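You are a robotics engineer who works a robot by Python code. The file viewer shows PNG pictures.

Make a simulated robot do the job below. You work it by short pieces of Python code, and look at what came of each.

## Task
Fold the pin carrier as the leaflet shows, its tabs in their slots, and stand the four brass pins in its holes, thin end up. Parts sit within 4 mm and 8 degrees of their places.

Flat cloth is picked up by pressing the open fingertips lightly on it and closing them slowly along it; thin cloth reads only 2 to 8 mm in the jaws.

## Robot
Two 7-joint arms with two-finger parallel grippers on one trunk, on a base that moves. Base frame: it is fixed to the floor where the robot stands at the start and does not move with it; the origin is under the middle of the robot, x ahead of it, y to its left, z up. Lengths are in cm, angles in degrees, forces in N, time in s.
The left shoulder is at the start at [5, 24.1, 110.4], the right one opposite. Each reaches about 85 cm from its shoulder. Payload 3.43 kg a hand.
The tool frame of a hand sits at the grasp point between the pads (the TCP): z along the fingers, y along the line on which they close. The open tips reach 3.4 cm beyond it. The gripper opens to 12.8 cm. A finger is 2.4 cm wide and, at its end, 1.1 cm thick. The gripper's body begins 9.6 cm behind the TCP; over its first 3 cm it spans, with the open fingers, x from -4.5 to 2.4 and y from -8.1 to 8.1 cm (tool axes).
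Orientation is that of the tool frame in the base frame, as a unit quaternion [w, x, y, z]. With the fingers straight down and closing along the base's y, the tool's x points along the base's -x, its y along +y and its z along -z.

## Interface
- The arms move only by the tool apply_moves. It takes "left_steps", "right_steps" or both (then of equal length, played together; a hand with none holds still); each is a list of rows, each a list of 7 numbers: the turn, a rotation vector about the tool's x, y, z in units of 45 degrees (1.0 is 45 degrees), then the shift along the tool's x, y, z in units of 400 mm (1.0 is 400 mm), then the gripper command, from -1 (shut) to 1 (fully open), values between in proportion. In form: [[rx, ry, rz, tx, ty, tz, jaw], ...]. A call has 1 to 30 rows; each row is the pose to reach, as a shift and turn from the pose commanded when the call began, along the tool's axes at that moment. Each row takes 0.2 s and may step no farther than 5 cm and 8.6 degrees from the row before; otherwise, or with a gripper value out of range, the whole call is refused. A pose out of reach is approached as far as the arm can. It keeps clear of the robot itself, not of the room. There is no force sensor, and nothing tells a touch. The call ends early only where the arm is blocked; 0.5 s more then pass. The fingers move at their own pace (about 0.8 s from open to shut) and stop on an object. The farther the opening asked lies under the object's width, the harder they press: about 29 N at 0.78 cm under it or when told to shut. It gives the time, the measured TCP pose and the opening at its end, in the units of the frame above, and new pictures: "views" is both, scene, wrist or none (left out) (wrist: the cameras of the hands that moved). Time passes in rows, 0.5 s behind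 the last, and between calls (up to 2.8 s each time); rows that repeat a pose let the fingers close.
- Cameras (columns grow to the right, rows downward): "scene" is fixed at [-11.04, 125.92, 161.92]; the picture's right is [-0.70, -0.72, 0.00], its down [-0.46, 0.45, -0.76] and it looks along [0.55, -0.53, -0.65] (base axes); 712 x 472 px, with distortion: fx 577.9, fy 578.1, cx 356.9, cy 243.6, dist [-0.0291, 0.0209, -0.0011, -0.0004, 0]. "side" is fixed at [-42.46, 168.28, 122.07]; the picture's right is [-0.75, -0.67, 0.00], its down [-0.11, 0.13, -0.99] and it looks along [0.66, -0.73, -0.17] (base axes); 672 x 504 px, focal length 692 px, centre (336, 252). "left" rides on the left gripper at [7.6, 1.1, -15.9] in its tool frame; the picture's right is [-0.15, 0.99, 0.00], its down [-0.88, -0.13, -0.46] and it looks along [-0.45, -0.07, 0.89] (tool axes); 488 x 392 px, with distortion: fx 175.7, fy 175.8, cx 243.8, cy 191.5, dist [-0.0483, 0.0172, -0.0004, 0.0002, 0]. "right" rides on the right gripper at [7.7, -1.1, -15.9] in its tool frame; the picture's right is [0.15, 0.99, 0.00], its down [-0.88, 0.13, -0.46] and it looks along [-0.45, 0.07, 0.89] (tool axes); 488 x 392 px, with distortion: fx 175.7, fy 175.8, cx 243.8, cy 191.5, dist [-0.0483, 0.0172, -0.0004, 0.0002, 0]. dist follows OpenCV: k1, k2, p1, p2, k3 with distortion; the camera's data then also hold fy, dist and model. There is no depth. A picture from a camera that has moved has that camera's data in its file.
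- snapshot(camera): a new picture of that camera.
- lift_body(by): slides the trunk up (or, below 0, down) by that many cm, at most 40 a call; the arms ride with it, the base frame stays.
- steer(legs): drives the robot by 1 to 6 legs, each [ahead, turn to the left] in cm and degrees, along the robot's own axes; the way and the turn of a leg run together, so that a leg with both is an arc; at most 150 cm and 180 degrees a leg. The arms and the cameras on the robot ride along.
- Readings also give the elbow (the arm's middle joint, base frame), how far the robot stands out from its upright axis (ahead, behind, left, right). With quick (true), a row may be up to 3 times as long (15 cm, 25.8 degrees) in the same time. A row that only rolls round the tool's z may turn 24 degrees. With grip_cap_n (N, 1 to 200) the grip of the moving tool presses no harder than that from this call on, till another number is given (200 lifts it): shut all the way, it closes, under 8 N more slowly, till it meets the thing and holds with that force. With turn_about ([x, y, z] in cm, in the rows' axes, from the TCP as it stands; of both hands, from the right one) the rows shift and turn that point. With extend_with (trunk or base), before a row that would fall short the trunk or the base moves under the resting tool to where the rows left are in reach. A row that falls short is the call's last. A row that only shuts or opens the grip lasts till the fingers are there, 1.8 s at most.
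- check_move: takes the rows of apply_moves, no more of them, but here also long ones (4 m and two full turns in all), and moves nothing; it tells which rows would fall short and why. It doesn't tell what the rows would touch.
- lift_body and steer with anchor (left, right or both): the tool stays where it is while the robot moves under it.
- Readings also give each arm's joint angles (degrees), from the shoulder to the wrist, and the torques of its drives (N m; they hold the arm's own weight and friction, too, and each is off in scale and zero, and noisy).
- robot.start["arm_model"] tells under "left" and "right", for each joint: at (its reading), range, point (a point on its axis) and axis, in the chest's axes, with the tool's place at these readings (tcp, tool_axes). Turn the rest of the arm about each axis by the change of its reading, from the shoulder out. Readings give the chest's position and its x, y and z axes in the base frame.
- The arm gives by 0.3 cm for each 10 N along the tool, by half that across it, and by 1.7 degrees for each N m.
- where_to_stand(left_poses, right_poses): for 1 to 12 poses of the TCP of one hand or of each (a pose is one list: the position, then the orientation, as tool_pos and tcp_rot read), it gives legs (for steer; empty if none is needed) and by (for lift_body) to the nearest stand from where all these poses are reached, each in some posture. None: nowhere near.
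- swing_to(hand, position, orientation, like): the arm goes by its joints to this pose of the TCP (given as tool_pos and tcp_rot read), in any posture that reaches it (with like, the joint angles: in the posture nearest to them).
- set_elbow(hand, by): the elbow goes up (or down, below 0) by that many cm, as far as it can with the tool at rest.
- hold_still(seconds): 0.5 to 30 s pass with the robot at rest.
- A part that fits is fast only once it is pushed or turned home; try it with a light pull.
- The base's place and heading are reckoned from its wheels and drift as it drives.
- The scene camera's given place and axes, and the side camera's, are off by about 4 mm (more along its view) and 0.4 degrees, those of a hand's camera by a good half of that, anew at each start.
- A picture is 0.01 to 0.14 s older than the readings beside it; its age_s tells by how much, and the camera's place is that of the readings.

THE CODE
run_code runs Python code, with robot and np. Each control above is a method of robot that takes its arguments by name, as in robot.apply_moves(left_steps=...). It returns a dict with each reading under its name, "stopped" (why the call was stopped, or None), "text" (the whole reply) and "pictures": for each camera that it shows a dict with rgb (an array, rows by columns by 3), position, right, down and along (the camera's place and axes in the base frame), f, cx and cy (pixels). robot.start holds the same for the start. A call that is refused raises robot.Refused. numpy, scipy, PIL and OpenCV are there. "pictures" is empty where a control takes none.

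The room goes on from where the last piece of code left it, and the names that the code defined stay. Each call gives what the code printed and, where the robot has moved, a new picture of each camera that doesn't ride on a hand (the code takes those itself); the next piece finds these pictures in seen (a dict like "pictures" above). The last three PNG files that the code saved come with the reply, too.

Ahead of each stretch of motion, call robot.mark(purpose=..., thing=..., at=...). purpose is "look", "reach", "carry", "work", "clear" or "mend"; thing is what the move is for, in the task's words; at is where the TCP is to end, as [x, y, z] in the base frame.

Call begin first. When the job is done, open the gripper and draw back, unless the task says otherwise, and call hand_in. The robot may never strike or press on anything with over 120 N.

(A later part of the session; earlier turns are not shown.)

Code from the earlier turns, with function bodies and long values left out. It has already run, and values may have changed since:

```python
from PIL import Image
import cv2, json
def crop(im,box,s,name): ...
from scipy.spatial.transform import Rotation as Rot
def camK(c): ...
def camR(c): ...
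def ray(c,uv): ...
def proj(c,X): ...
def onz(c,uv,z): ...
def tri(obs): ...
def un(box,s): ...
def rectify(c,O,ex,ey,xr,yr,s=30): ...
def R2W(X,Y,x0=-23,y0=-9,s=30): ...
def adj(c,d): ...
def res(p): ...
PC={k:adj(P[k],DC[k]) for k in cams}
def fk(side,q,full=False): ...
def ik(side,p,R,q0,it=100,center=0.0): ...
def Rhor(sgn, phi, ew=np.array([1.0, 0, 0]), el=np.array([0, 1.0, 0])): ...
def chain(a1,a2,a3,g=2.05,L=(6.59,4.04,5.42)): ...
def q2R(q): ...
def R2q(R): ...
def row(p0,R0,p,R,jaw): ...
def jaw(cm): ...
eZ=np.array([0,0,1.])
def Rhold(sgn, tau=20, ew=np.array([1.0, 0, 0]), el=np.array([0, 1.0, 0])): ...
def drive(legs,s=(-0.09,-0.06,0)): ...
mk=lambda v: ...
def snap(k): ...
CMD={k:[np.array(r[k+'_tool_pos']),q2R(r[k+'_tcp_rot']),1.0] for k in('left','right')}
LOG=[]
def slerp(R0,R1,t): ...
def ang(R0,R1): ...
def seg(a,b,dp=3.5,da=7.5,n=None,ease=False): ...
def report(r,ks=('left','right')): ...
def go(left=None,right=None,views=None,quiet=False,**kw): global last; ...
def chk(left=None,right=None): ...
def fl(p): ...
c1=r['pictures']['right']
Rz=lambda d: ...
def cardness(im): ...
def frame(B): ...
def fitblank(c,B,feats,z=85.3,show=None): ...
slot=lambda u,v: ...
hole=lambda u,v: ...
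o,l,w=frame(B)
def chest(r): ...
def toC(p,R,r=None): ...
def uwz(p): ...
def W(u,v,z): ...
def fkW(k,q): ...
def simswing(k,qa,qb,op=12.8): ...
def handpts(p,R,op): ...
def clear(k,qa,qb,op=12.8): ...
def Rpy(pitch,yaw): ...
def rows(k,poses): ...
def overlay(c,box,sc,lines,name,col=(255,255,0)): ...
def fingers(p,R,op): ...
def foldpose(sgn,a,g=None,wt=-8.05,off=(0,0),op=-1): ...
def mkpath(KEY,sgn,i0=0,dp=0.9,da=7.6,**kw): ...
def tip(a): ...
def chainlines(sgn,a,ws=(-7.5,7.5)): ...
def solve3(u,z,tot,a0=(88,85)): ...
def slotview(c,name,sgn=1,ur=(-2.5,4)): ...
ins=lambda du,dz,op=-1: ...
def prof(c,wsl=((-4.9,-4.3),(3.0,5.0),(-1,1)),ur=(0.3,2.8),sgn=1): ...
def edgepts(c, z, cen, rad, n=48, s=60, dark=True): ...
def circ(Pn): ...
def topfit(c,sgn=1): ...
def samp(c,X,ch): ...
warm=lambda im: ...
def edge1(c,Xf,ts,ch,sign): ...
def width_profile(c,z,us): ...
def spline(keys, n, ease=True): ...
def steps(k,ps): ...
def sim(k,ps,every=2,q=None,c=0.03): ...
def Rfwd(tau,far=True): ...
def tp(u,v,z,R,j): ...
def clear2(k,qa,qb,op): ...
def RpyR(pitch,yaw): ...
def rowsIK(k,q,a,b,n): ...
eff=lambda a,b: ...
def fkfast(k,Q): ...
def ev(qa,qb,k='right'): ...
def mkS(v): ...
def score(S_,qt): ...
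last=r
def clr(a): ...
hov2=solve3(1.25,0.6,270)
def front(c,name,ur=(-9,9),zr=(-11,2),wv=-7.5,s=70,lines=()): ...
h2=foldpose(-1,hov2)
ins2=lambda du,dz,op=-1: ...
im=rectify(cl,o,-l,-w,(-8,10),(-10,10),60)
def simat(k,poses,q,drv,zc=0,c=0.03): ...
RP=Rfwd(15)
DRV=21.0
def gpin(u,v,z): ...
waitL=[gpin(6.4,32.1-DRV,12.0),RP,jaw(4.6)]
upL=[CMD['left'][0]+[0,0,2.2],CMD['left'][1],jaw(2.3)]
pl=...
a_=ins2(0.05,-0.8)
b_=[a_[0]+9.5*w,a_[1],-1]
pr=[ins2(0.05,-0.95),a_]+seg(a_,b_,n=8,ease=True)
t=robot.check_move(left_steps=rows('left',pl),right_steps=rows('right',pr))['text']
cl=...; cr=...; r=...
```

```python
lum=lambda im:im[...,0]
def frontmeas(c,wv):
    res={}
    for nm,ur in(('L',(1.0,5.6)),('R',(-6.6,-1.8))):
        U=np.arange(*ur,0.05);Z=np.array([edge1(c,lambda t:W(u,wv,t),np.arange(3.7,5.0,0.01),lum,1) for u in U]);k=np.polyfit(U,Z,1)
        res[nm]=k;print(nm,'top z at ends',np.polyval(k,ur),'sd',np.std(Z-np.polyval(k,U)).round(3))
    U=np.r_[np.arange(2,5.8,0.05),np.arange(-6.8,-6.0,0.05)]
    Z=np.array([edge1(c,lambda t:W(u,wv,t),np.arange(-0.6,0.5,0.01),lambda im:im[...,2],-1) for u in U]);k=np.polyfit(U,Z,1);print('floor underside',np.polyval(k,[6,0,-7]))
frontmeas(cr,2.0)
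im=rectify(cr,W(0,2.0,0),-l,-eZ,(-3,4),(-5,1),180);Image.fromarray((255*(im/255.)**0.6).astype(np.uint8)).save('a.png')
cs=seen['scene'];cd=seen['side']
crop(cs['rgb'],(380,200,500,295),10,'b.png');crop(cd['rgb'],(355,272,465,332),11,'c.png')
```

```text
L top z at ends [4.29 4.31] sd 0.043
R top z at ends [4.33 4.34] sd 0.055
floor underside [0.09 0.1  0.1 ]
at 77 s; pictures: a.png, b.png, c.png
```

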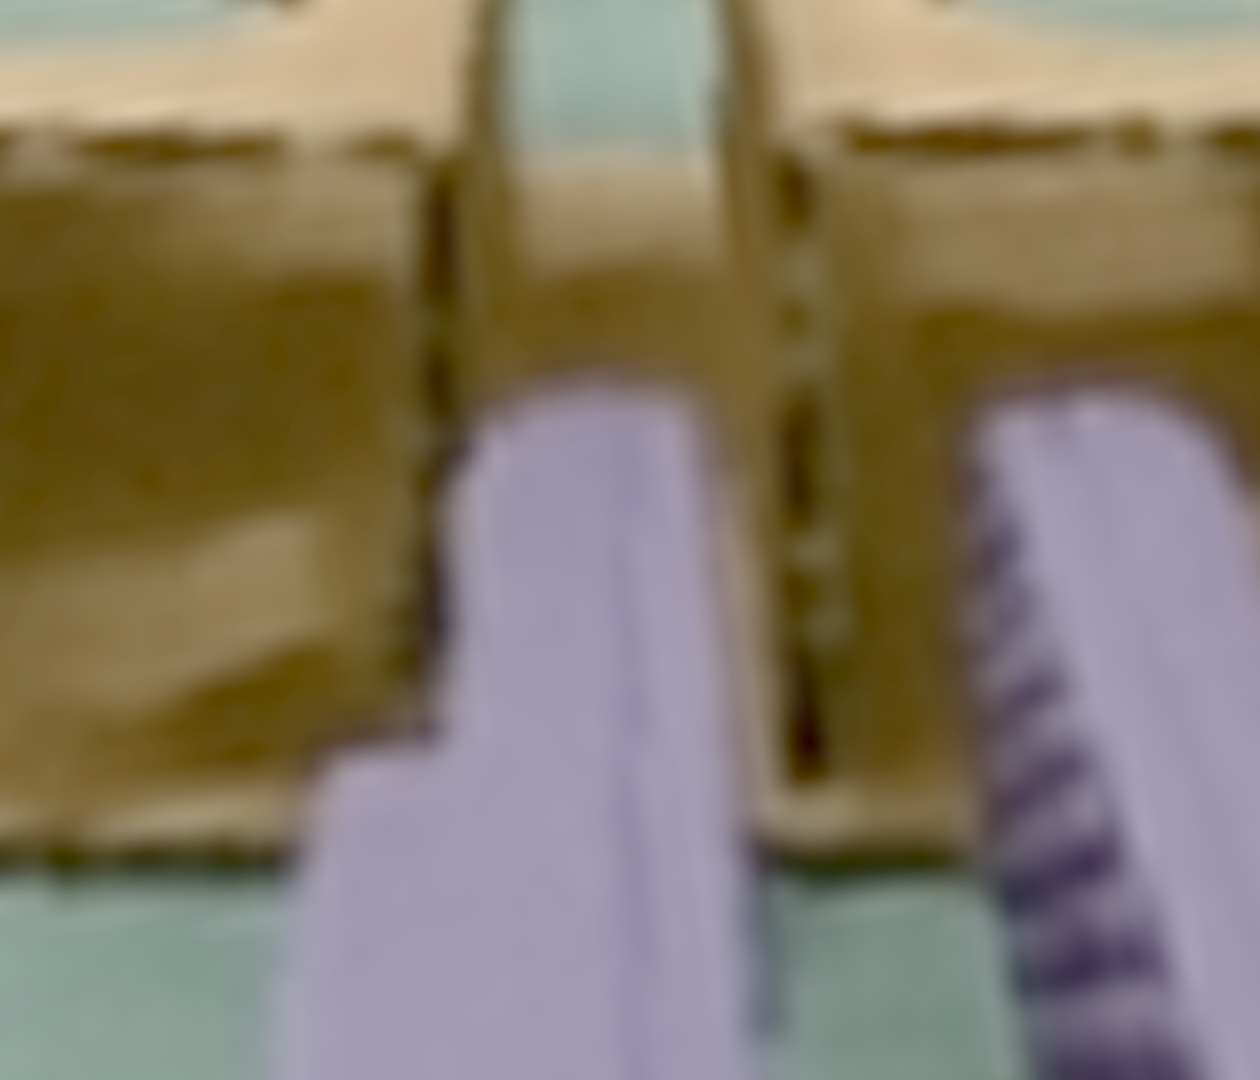

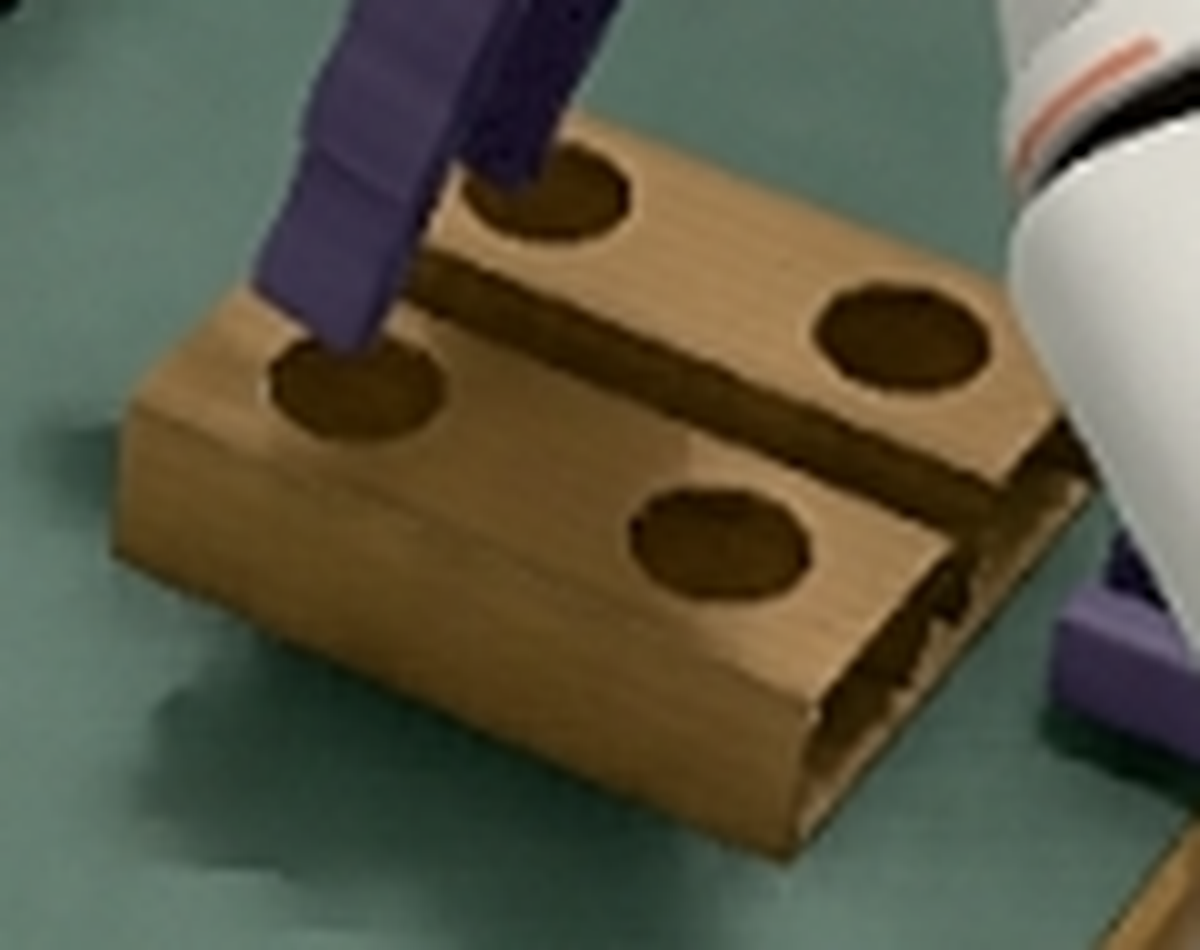

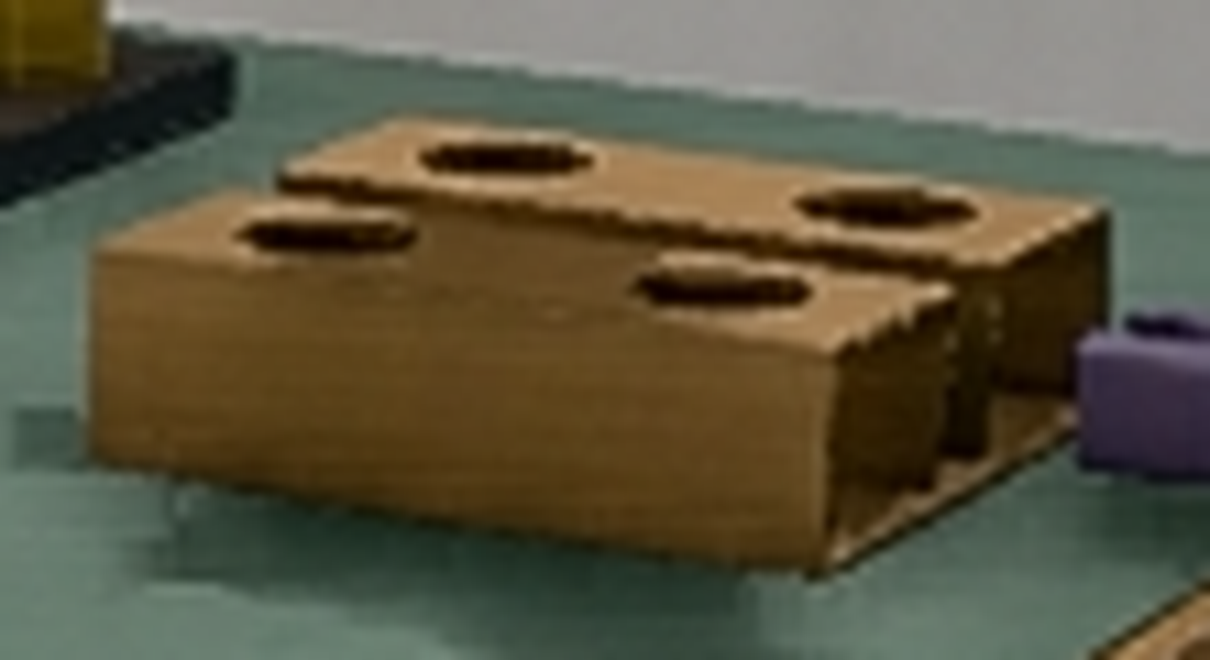

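```python
Rb=CMD['right'][1]
waitR=[gpin(-23,29-DRV,12.5),RP,jaw(4.6)]
keys=[CMD['right'],tp(-4,-0.8,5.5,Rz(4)@slerp(Rb,RP,0.06),jaw(1.8)),tp(-11,1.5,9,Rz(5)@slerp(Rb,RP,0.35),jaw(3)),tp(-18,5.5,11,Rz(3)@slerp(Rb,RP,0.7),jaw(4.2)),waitR]
pr=spline(keys,13);print(steps('right',pr));sim('right',pr,3)
t=robot.check_move(right_steps=rows('right',pr))['text'];print(t)
if 'every row' in t:
    robot.mark(purpose='reach',thing='brass pins',at=fl(gpin(-17.7,32.1,12)))
    r=go(right=pr,views='wrist');cr=r['pictures']['right'];print(r['stands out'],r['robot x, y, heading'],uwz(r['right_elbow']),uwz(r['left_elbow']))
    crop(cr['rgb'],(0,0,488,260),3,'a.png')
```

```text
(np.float64(2.7680690630147833), np.float64(6.948829977114749))
0 [ 39.  19. -84. 117. -46. -88. -99.] 0.0 tip [-2.8 -0.5  4. ] wr [ -4. -27.   5.]
3 [  43.   28.  -66.  133.  -14.  -92. -115.] 0.0 tip [-8.4  0.2  8. ] wr [-10. -25.  16.]
6 [  62.   37.  -56.  126.   31.  -96. -119.] 0.0 tip [-14.4   3.3  10.2] wr [-16. -18.  27.]
9 [  84.   40.  -65.  103.   63.  -94. -127.] 0.0 tip [-19.4   6.3  11.2] wr [-20.  -8.  34.]
12 [  97.   34.  -78.   76.   82.  -96. -139.] 0.0 tip [-23.    8.3  11.4] wr [-23.   1.  37.]
every row is in reach
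left pos [38.64 60.45 99.33] err(u,w,z) [ 0.02  0.06 -0.15] rot err [-0.01  0.   -0.01] open 4.62 
   q [93.1, 8.9, -69.2, 56.7, 69.4, -98.9, -135.6] tq [17.06, -0.6, 4.87, 1.02, -0.26, 0.11, 0.08]
right pos [ 40.98  30.96 100.05] err(u,w,z) [-0.    0.06  0.07] rot err [ 0.22  0.15 -0.12] open 4.59 
   q [85.8, 29.7, -57.9, 75.4, 67.8, -106.3, -142.5] tq [16.39, 0.06, 5.29, 1.6, -0.04, 0.25, -0.11]
t 80.7 stopped None chest [-21.97, 41.76, 110.18]
[68.0, 28.0, 34.4, 45.4] [-21.7, 41.5, 9.9] [-39.01 -19.7   23.88] [ 25.72 -16.41  27.15]
at 81 s; pictures: scene, side, a.png
```

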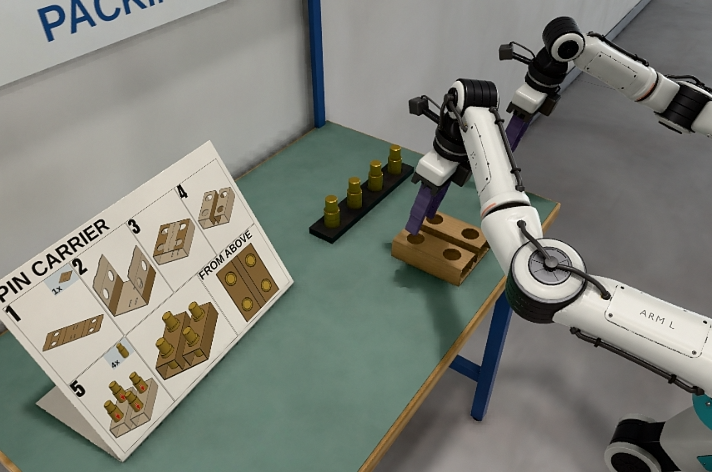

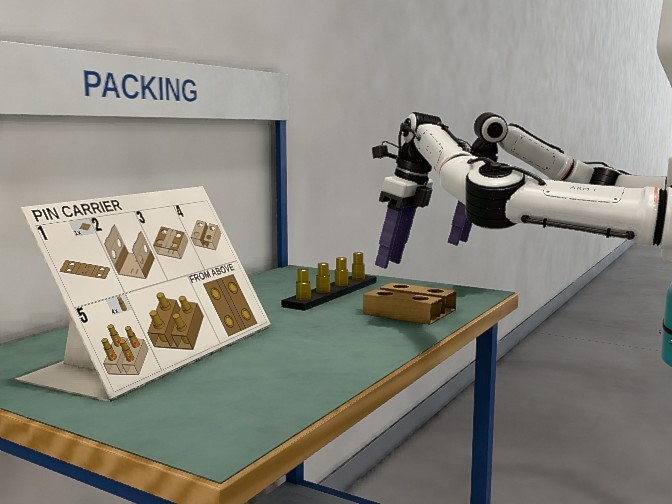

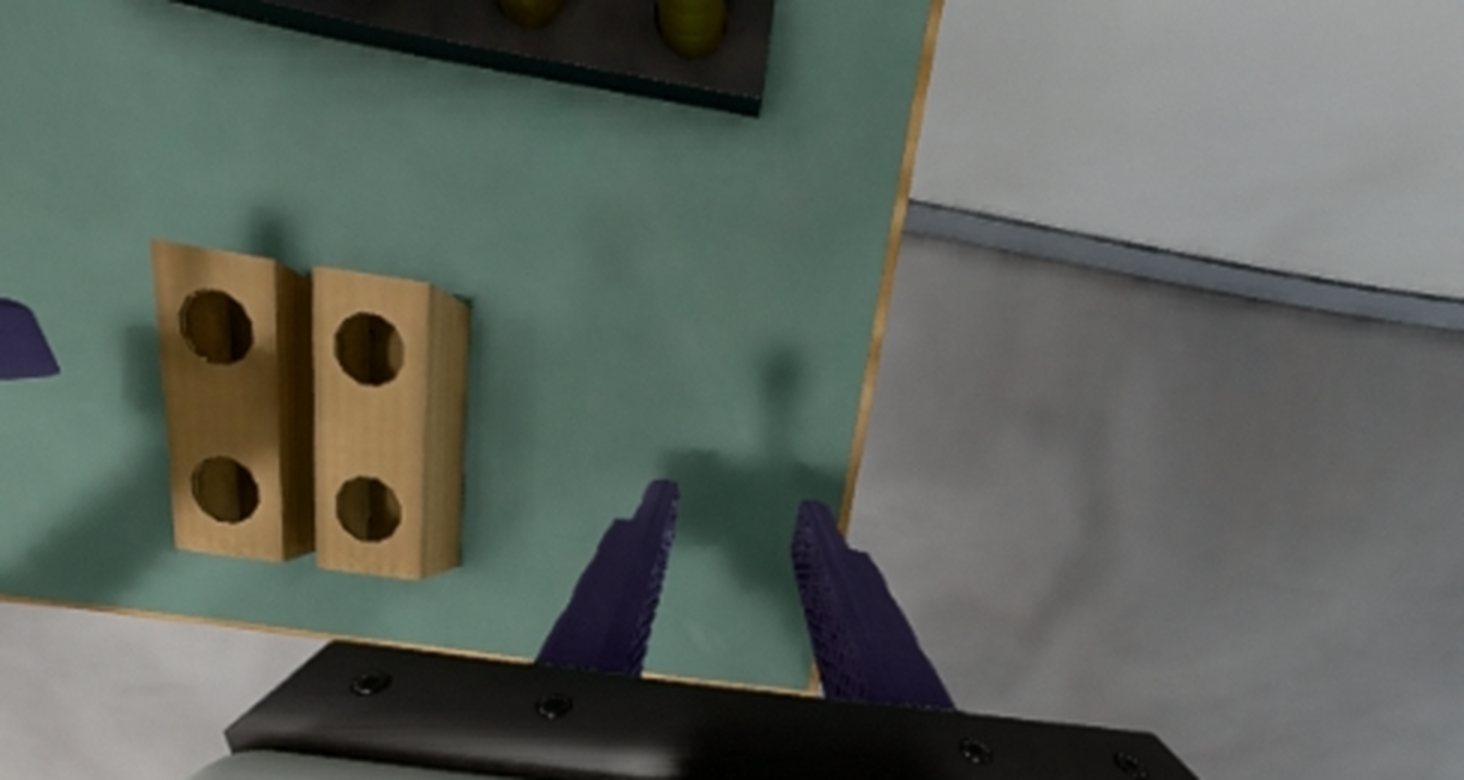

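```python
before=last
robot.mark(purpose='reach',thing='first brass pin',at=fl(gpin(6.4,32.1,12)))
r=robot.steer(legs=[[DRV,0]]);last=r
(p0_,R0_),(p1_,R1_)=chest(before),chest(r)
dy=np.degrees(np.arctan2(R1_[1,0],R1_[0,0])-np.arctan2(R0_[1,0],R0_[0,0]));print(dy,p1_-p0_,r['robot x, y, heading'],r['stopped'])
for k in('left','right'):
    p=Rz(dy)@(CMD[k][0]-p0_*[1,1,0])+p1_*[1,1,0];CMD[k]=[p,Rz(dy)@CMD[k][1],CMD[k][2]]
report(r)
cl=snap('left');cr=snap('right')
crop(cl['rgb'],(100,40,400,260),4,'a.png');crop(cr['rgb'],(0,40,400,260),3,'b.png')
```

```text
-0.11018670643136894 [20.63  3.78 -0.08] [-1.25, 45.27, 9.7] None
left pos [59.26 64.21 99.38] err(u,w,z) [ 0.12  0.04 -0.1 ] rot err [-0.02  0.13 -0.  ] open 4.62 
   q [93.1, 8.9, -69.2, 56.7, 69.4, -98.9, -135.7] tq [16.17, 0.64, 4.59, 1.39, -0.32, 0.11, 0.04]
right pos [ 61.71  34.86 100.06] err(u,w,z) [0.21 0.23 0.08] rot err [ 0.11  0.16 -0.12] open 4.59 
   q [85.7, 29.8, -57.9, 75.7, 67.7, -106.3, -142.4] tq [15.48, 0.35, 5.26, 1.21, -0.19, 0.21, -0.08]
t 82.6 stopped None chest [-1.34, 45.54, 110.1]
at 83 s; pictures: scene, side, a.png, b.png
```

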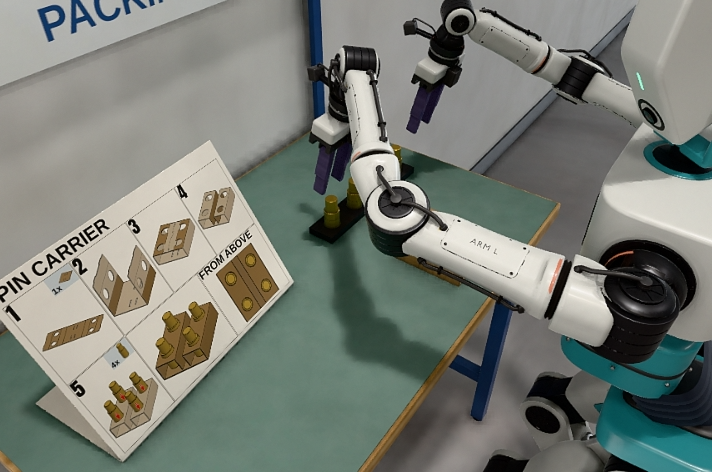

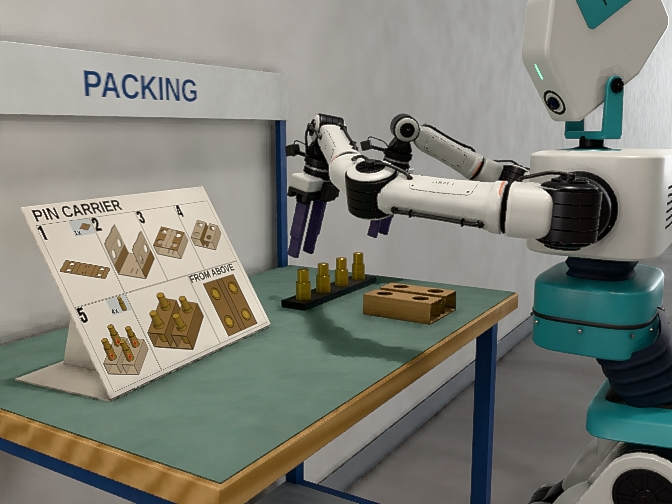

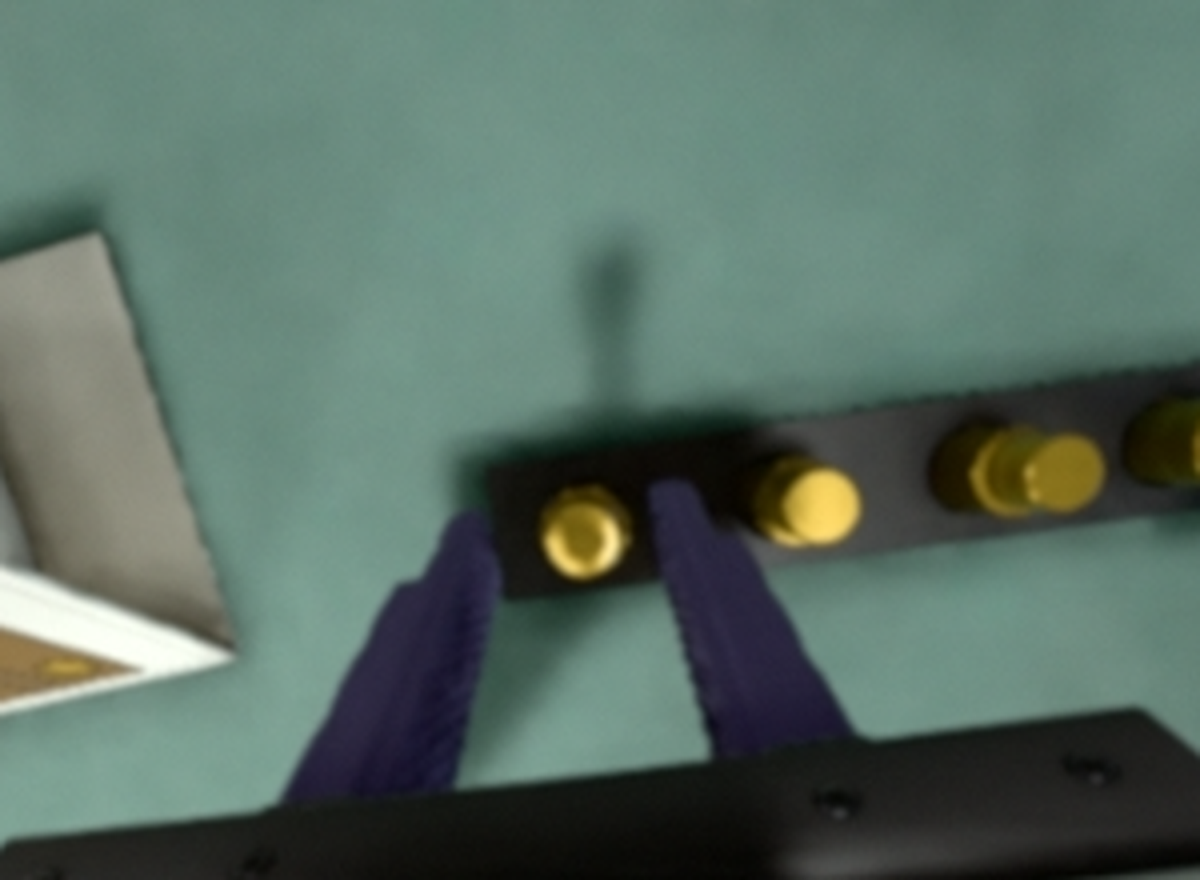

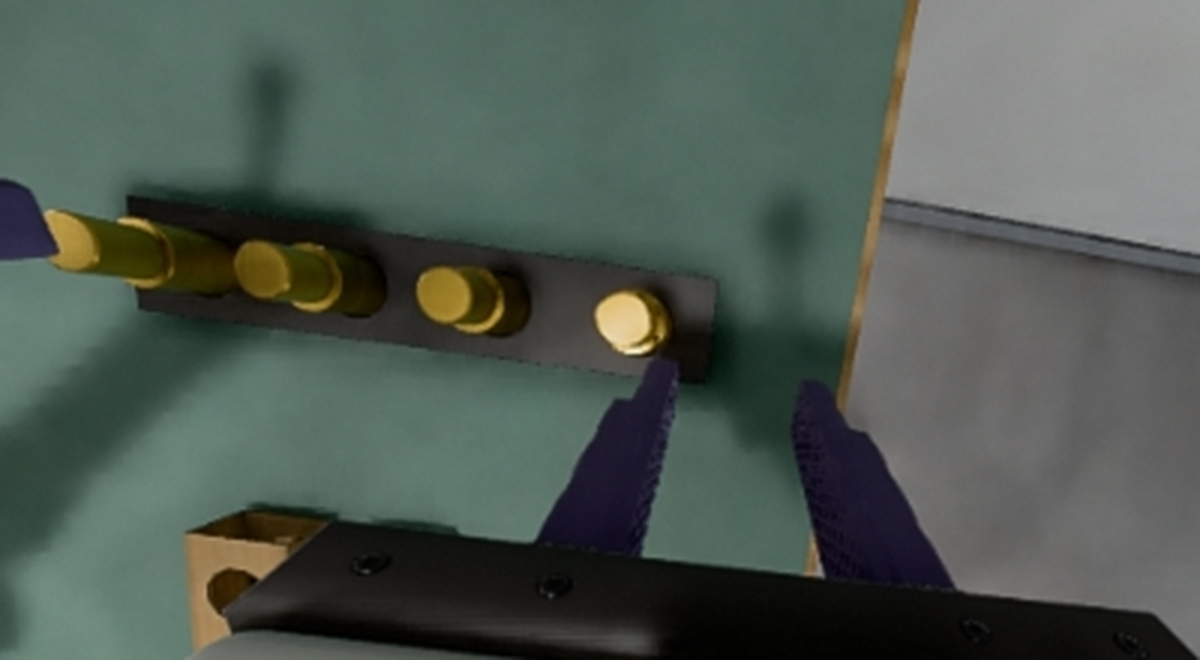

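```python
MOUNT={}
for k in('left','right'):
    ps_=[];Rs=[]
    for r_ in [robot.start]+LOG:
        if k in r_['pictures']:
            c=r_['pictures'][k];p=np.array(r_[k+'_tool_pos']);R=q2R(r_[k+'_tcp_rot']);ps_.append(R.T@(c['position']-p));Rs.append(camR(c)@R)
    MOUNT[k]=(np.mean(ps_,0),Rot.from_matrix(Rs).mean().as_matrix());print(k,MOUNT[k][0],np.std(ps_,0),len(ps_))
for k in CMD:
    CMD[k][0]=CMD[k][0]+0.6*(np.array(last[k+'_tool_pos'])-CMD[k][0])*[1,1,0]
def camC(k,c,d=np.zeros(3)):
    c2=dict(c);p,R=CMD[k][0]+d,CMD[k][1];c2['position']=p+R@MOUNT[k][0];M=MOUNT[k][1]@R.T
    c2['right'],c2['down'],c2['along']=M;return c2
def topview(c,cen,z,name,half=(6,5),s=90,circles=(),lines=(),gam=0.7):
    im=rectify(c,W(cen[0],cen[1],z),-l,-w,(-half[0],half[0]),(-half[1],half[1]),s);im=(255*(im/255.)**gam).astype(np.uint8)
    def px(X):
        Y=uwz(onz(c,proj(c,np.array(X)),85.3+z));return np.c_[(cen[0]-Y[:,0]+half[0])*s,(cen[1]-Y[:,1]+half[1])*s]
    t=np.linspace(0,2*np.pi,60)
    for L_ in list(lines)+[[W(u+r_*np.cos(a),v+r_*np.sin(a),zz) for a in t] for u,v,zz,r_ in circles]:
        cv2.polylines(im,[np.int32(px(L_)*16)],False,(255,0,0),1,cv2.LINE_AA,4)
    if name: Image.fromarray(im).save(name)
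    return im
cL=camC('left',cl);cRr=camC('right',cr)
print(uwz(CMD['left'][0]),uwz(cL['position']),uwz(CMD['right'][0]),uwz(cRr['position']))
topview(cL,(3.5,32),7.5,'a.png',half=(8,5),s=80,lines=fingers(CMD['left'][0],CMD['left'][1],4.62),circles=[(6.4,32.1,7.5,1.25),(-1.6,32.1,7.5,1.25)])
topview(cRr,(-18,31),7.5,'b.png',half=(11,5),s=60,lines=fingers(CMD['right'][0],CMD['right'][1],4.59),circles=[(-9.6,32.1,7.5,1.25),(-17.6,32.1,7.5,1.25)]);
```

```text
left [  7.65   1.24 -15.92] [0.12 0.13 0.06] 12
right [  7.62  -1.12 -15.91] [0.1  0.1  0.06] 15
[ 6.29 31.52 14.18] [ 5.05 34.79 31.54] [-23.05  28.48  14.68] [-21.94  31.73  32.02]
at 83 s; pictures: a.png, b.png
```

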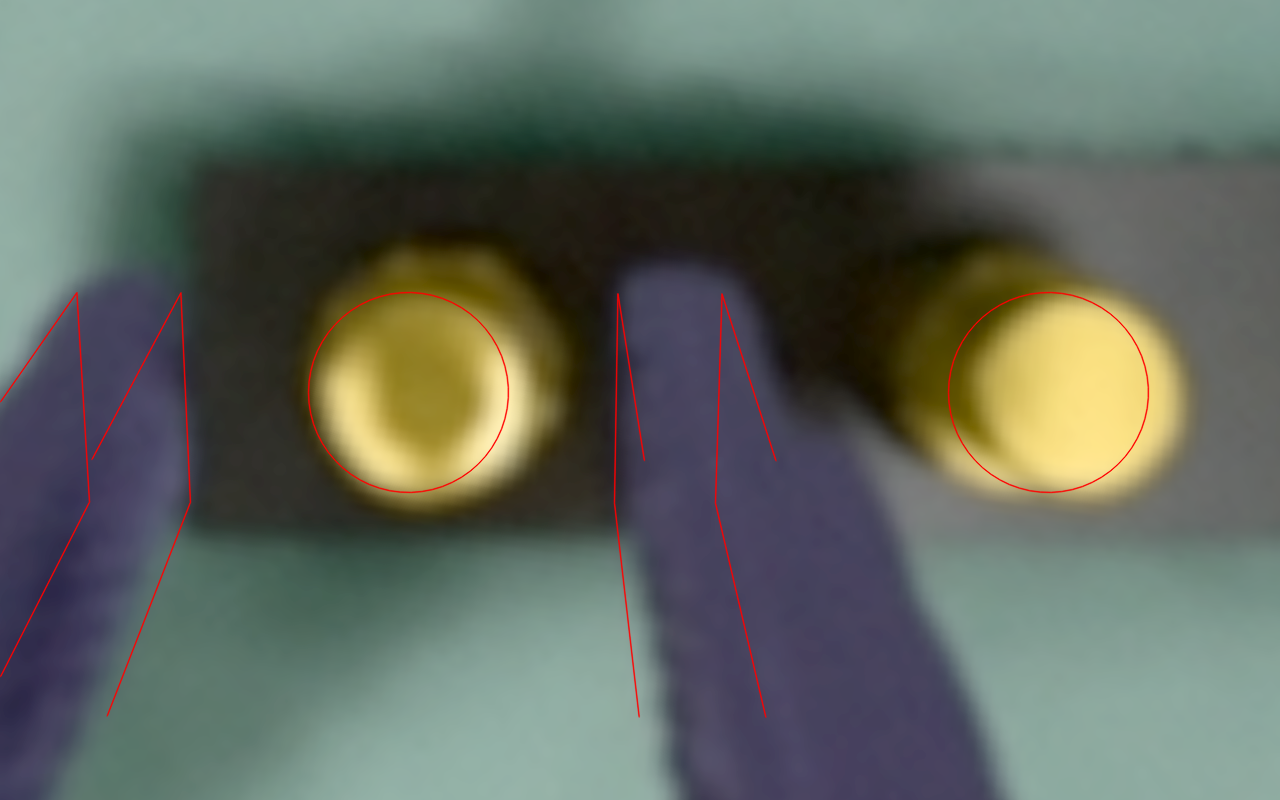

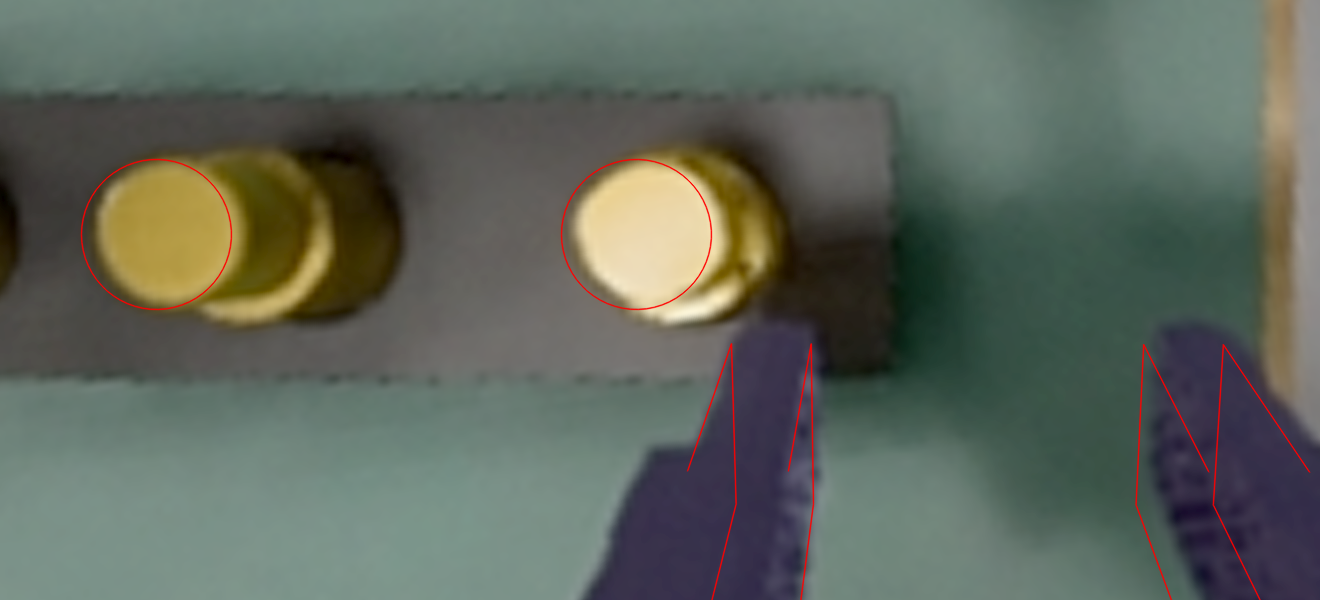

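```python
g1=[gpin(6.25,31.76,6.45),RP,jaw(4.6)]
robot.mark(purpose='reach',thing='first brass pin',at=fl(g1[0]))
ps=[[g1[0]+[0,0,dz],RP,jaw(j)] for dz,j in((4.3,4.5),(2.6,4.3),(1.1,4.1),(0.3,3.9),(0,3.7))]
r=go(left=ps+[[g1[0],RP,-1]]*2,views='wrist')
cl=r['pictures']['left'];cg1=camC('left',cl)
topview(cg1,(6.25,32),7.5,'a.png',half=(4.5,4),s=130,lines=fingers(CMD['left'][0],CMD['left'][1],2.5),circles=[(6.21,32.03,7.5,1.25),(6.21,32.03,4.7,1.6),(6.21,32.03,1.05,1.6)]);
cd=snap('side');crop(cd['rgb'],(280,235,350,315),12,'b.png')
```

```text
left pos [58.82 64.1  93.85] err(u,w,z) [ 0.06 -0.09 -0.08] rot err [-0.36  0.1  -0.12] open 2.43 
   q [86.9, 11.7, -70.6, 63.1, 66.7, -95.1, -132.3] tq [16.03, -0.16, 4.87, 1.33, -0.24, -0.23, 0.0]
right pos [ 61.76  34.87 100.06] err(u,w,z) [0.09 0.14 0.08] rot err [ 0.11  0.16 -0.12] open 4.59 
   q [85.7, 29.8, -57.9, 75.7, 67.7, -106.3, -142.4] tq [15.87, -0.22, 4.98, 1.52, -0.18, 0.12, -0.02]
t 85.4 stopped None chest [-1.29, 45.56, 110.1]
at 85 s; pictures: scene, side, a.png, b.png
```

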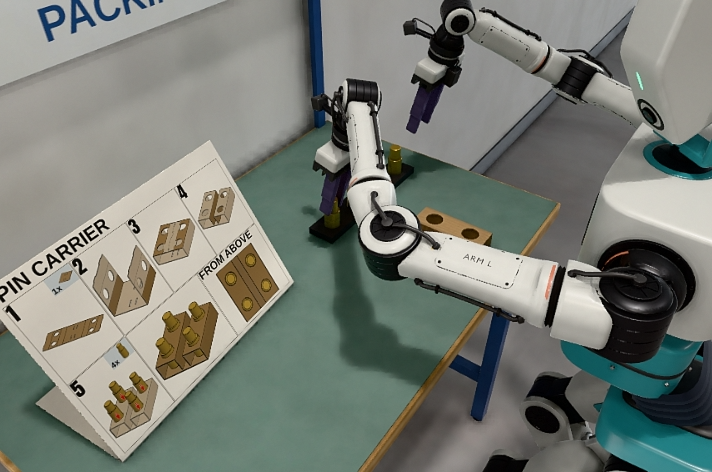

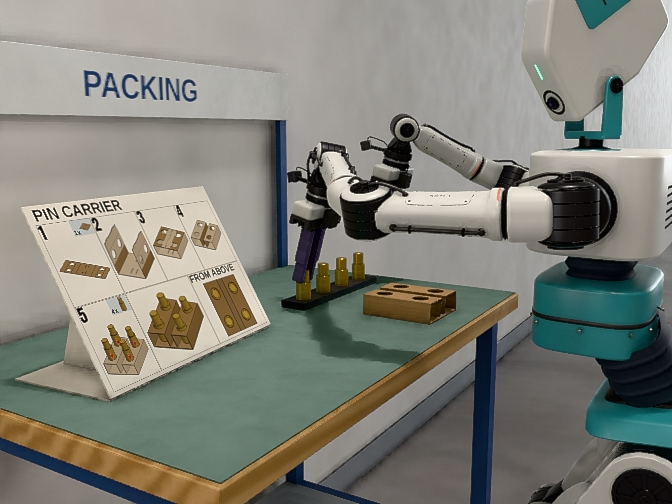

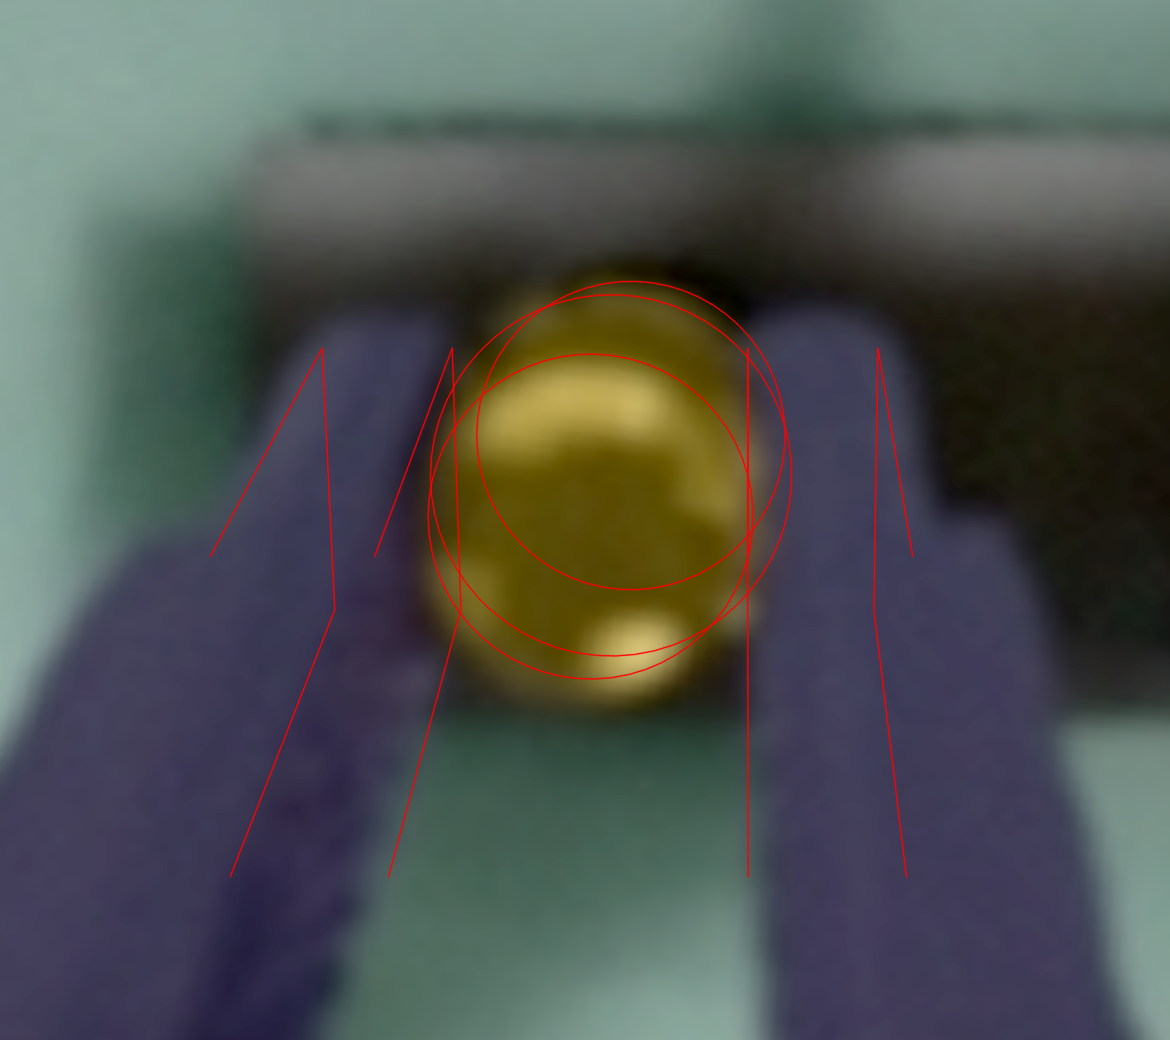

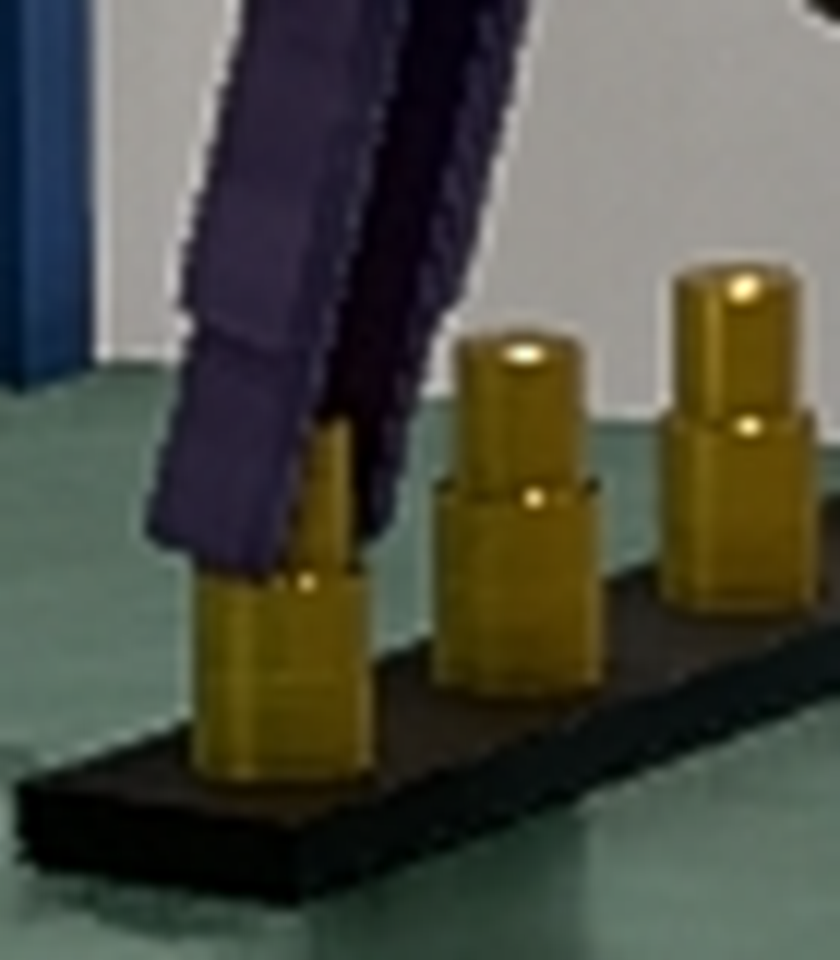

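```python
def carry(k,u0,v0,u1,v1,zg=6.45,lift=5.6,n=11):
    keys=[CMD[k],[gpin(u0,v0,zg+2.2),RP,-1],[gpin(u0+(u1-u0)*.1,v0+(v1-v0)*.1,zg+5.0),RP,-1],[gpin(u0+(u1-u0)*.5,v0+(v1-v0)*.5,zg+6.8),RP,-1],[gpin(u1,v1,zg+lift),RP,-1]]
    return [[gpin(u0,v0,zg+0.7),RP,-1]]+spline([[gpin(u0,v0,zg+0.7),RP,-1]]+keys[1:],n)
ps=carry('left',6.25,31.76,3.19,13.5);print(steps('left',ps))
t=robot.check_move(left_steps=rows('left',ps+[[gpin(3.19,13.5,6.6),RP,-1]]))['text'];print(t)
if 'every row' in t:
    robot.mark(purpose='carry',thing='first brass pin',at=fl(gpin(3.19,13.5,6.75)))
    r=go(left=ps,views='wrist')
    cl=r['pictures']['left'];ch=camC('left',cl,np.array([0,0,-0.15]))
    topview(ch,(0,12),4.03,'a.png',half=(8.5,7),s=70,circles=[(3.15,13.79,5.2,1.6),(3.15,13.79,13,1.25)]);
    cd=snap('side');crop(cd['rgb'],(350,235,440,325),12,'b.png');cr=snap('right');crop(cr['rgb'],(20,130,160,260),8,'c.png')
```

```text
(np.float64(2.3588580370960694), np.float64(0.0))
every row is in reach
left pos [41.49 57.73 99.28] err(u,w,z) [ 0.03 -0.03 -0.25] rot err [-0.02  0.11  0.  ] open 2.43 
   q [99.7, 21.3, -78.3, 105.1, 87.7, -100.9, -96.5] tq [13.81, -0.16, 7.18, -1.24, -0.63, -0.06, 0.1]
right pos [61.81 34.69 99.95] err(u,w,z) [-0.1   0.16 -0.03] rot err [ 0.11  0.16 -0.12] open 4.59 
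   q [85.9, 29.7, -57.9, 75.6, 67.7, -106.3, -142.4] tq [15.44, -0.55, 5.08, 1.67, -0.22, 0.18, 0.02]
t 88.3 stopped None chest [-1.16, 45.51, 110.03]
at 88 s; pictures: scene, side, a.png, b.png, c.png
```

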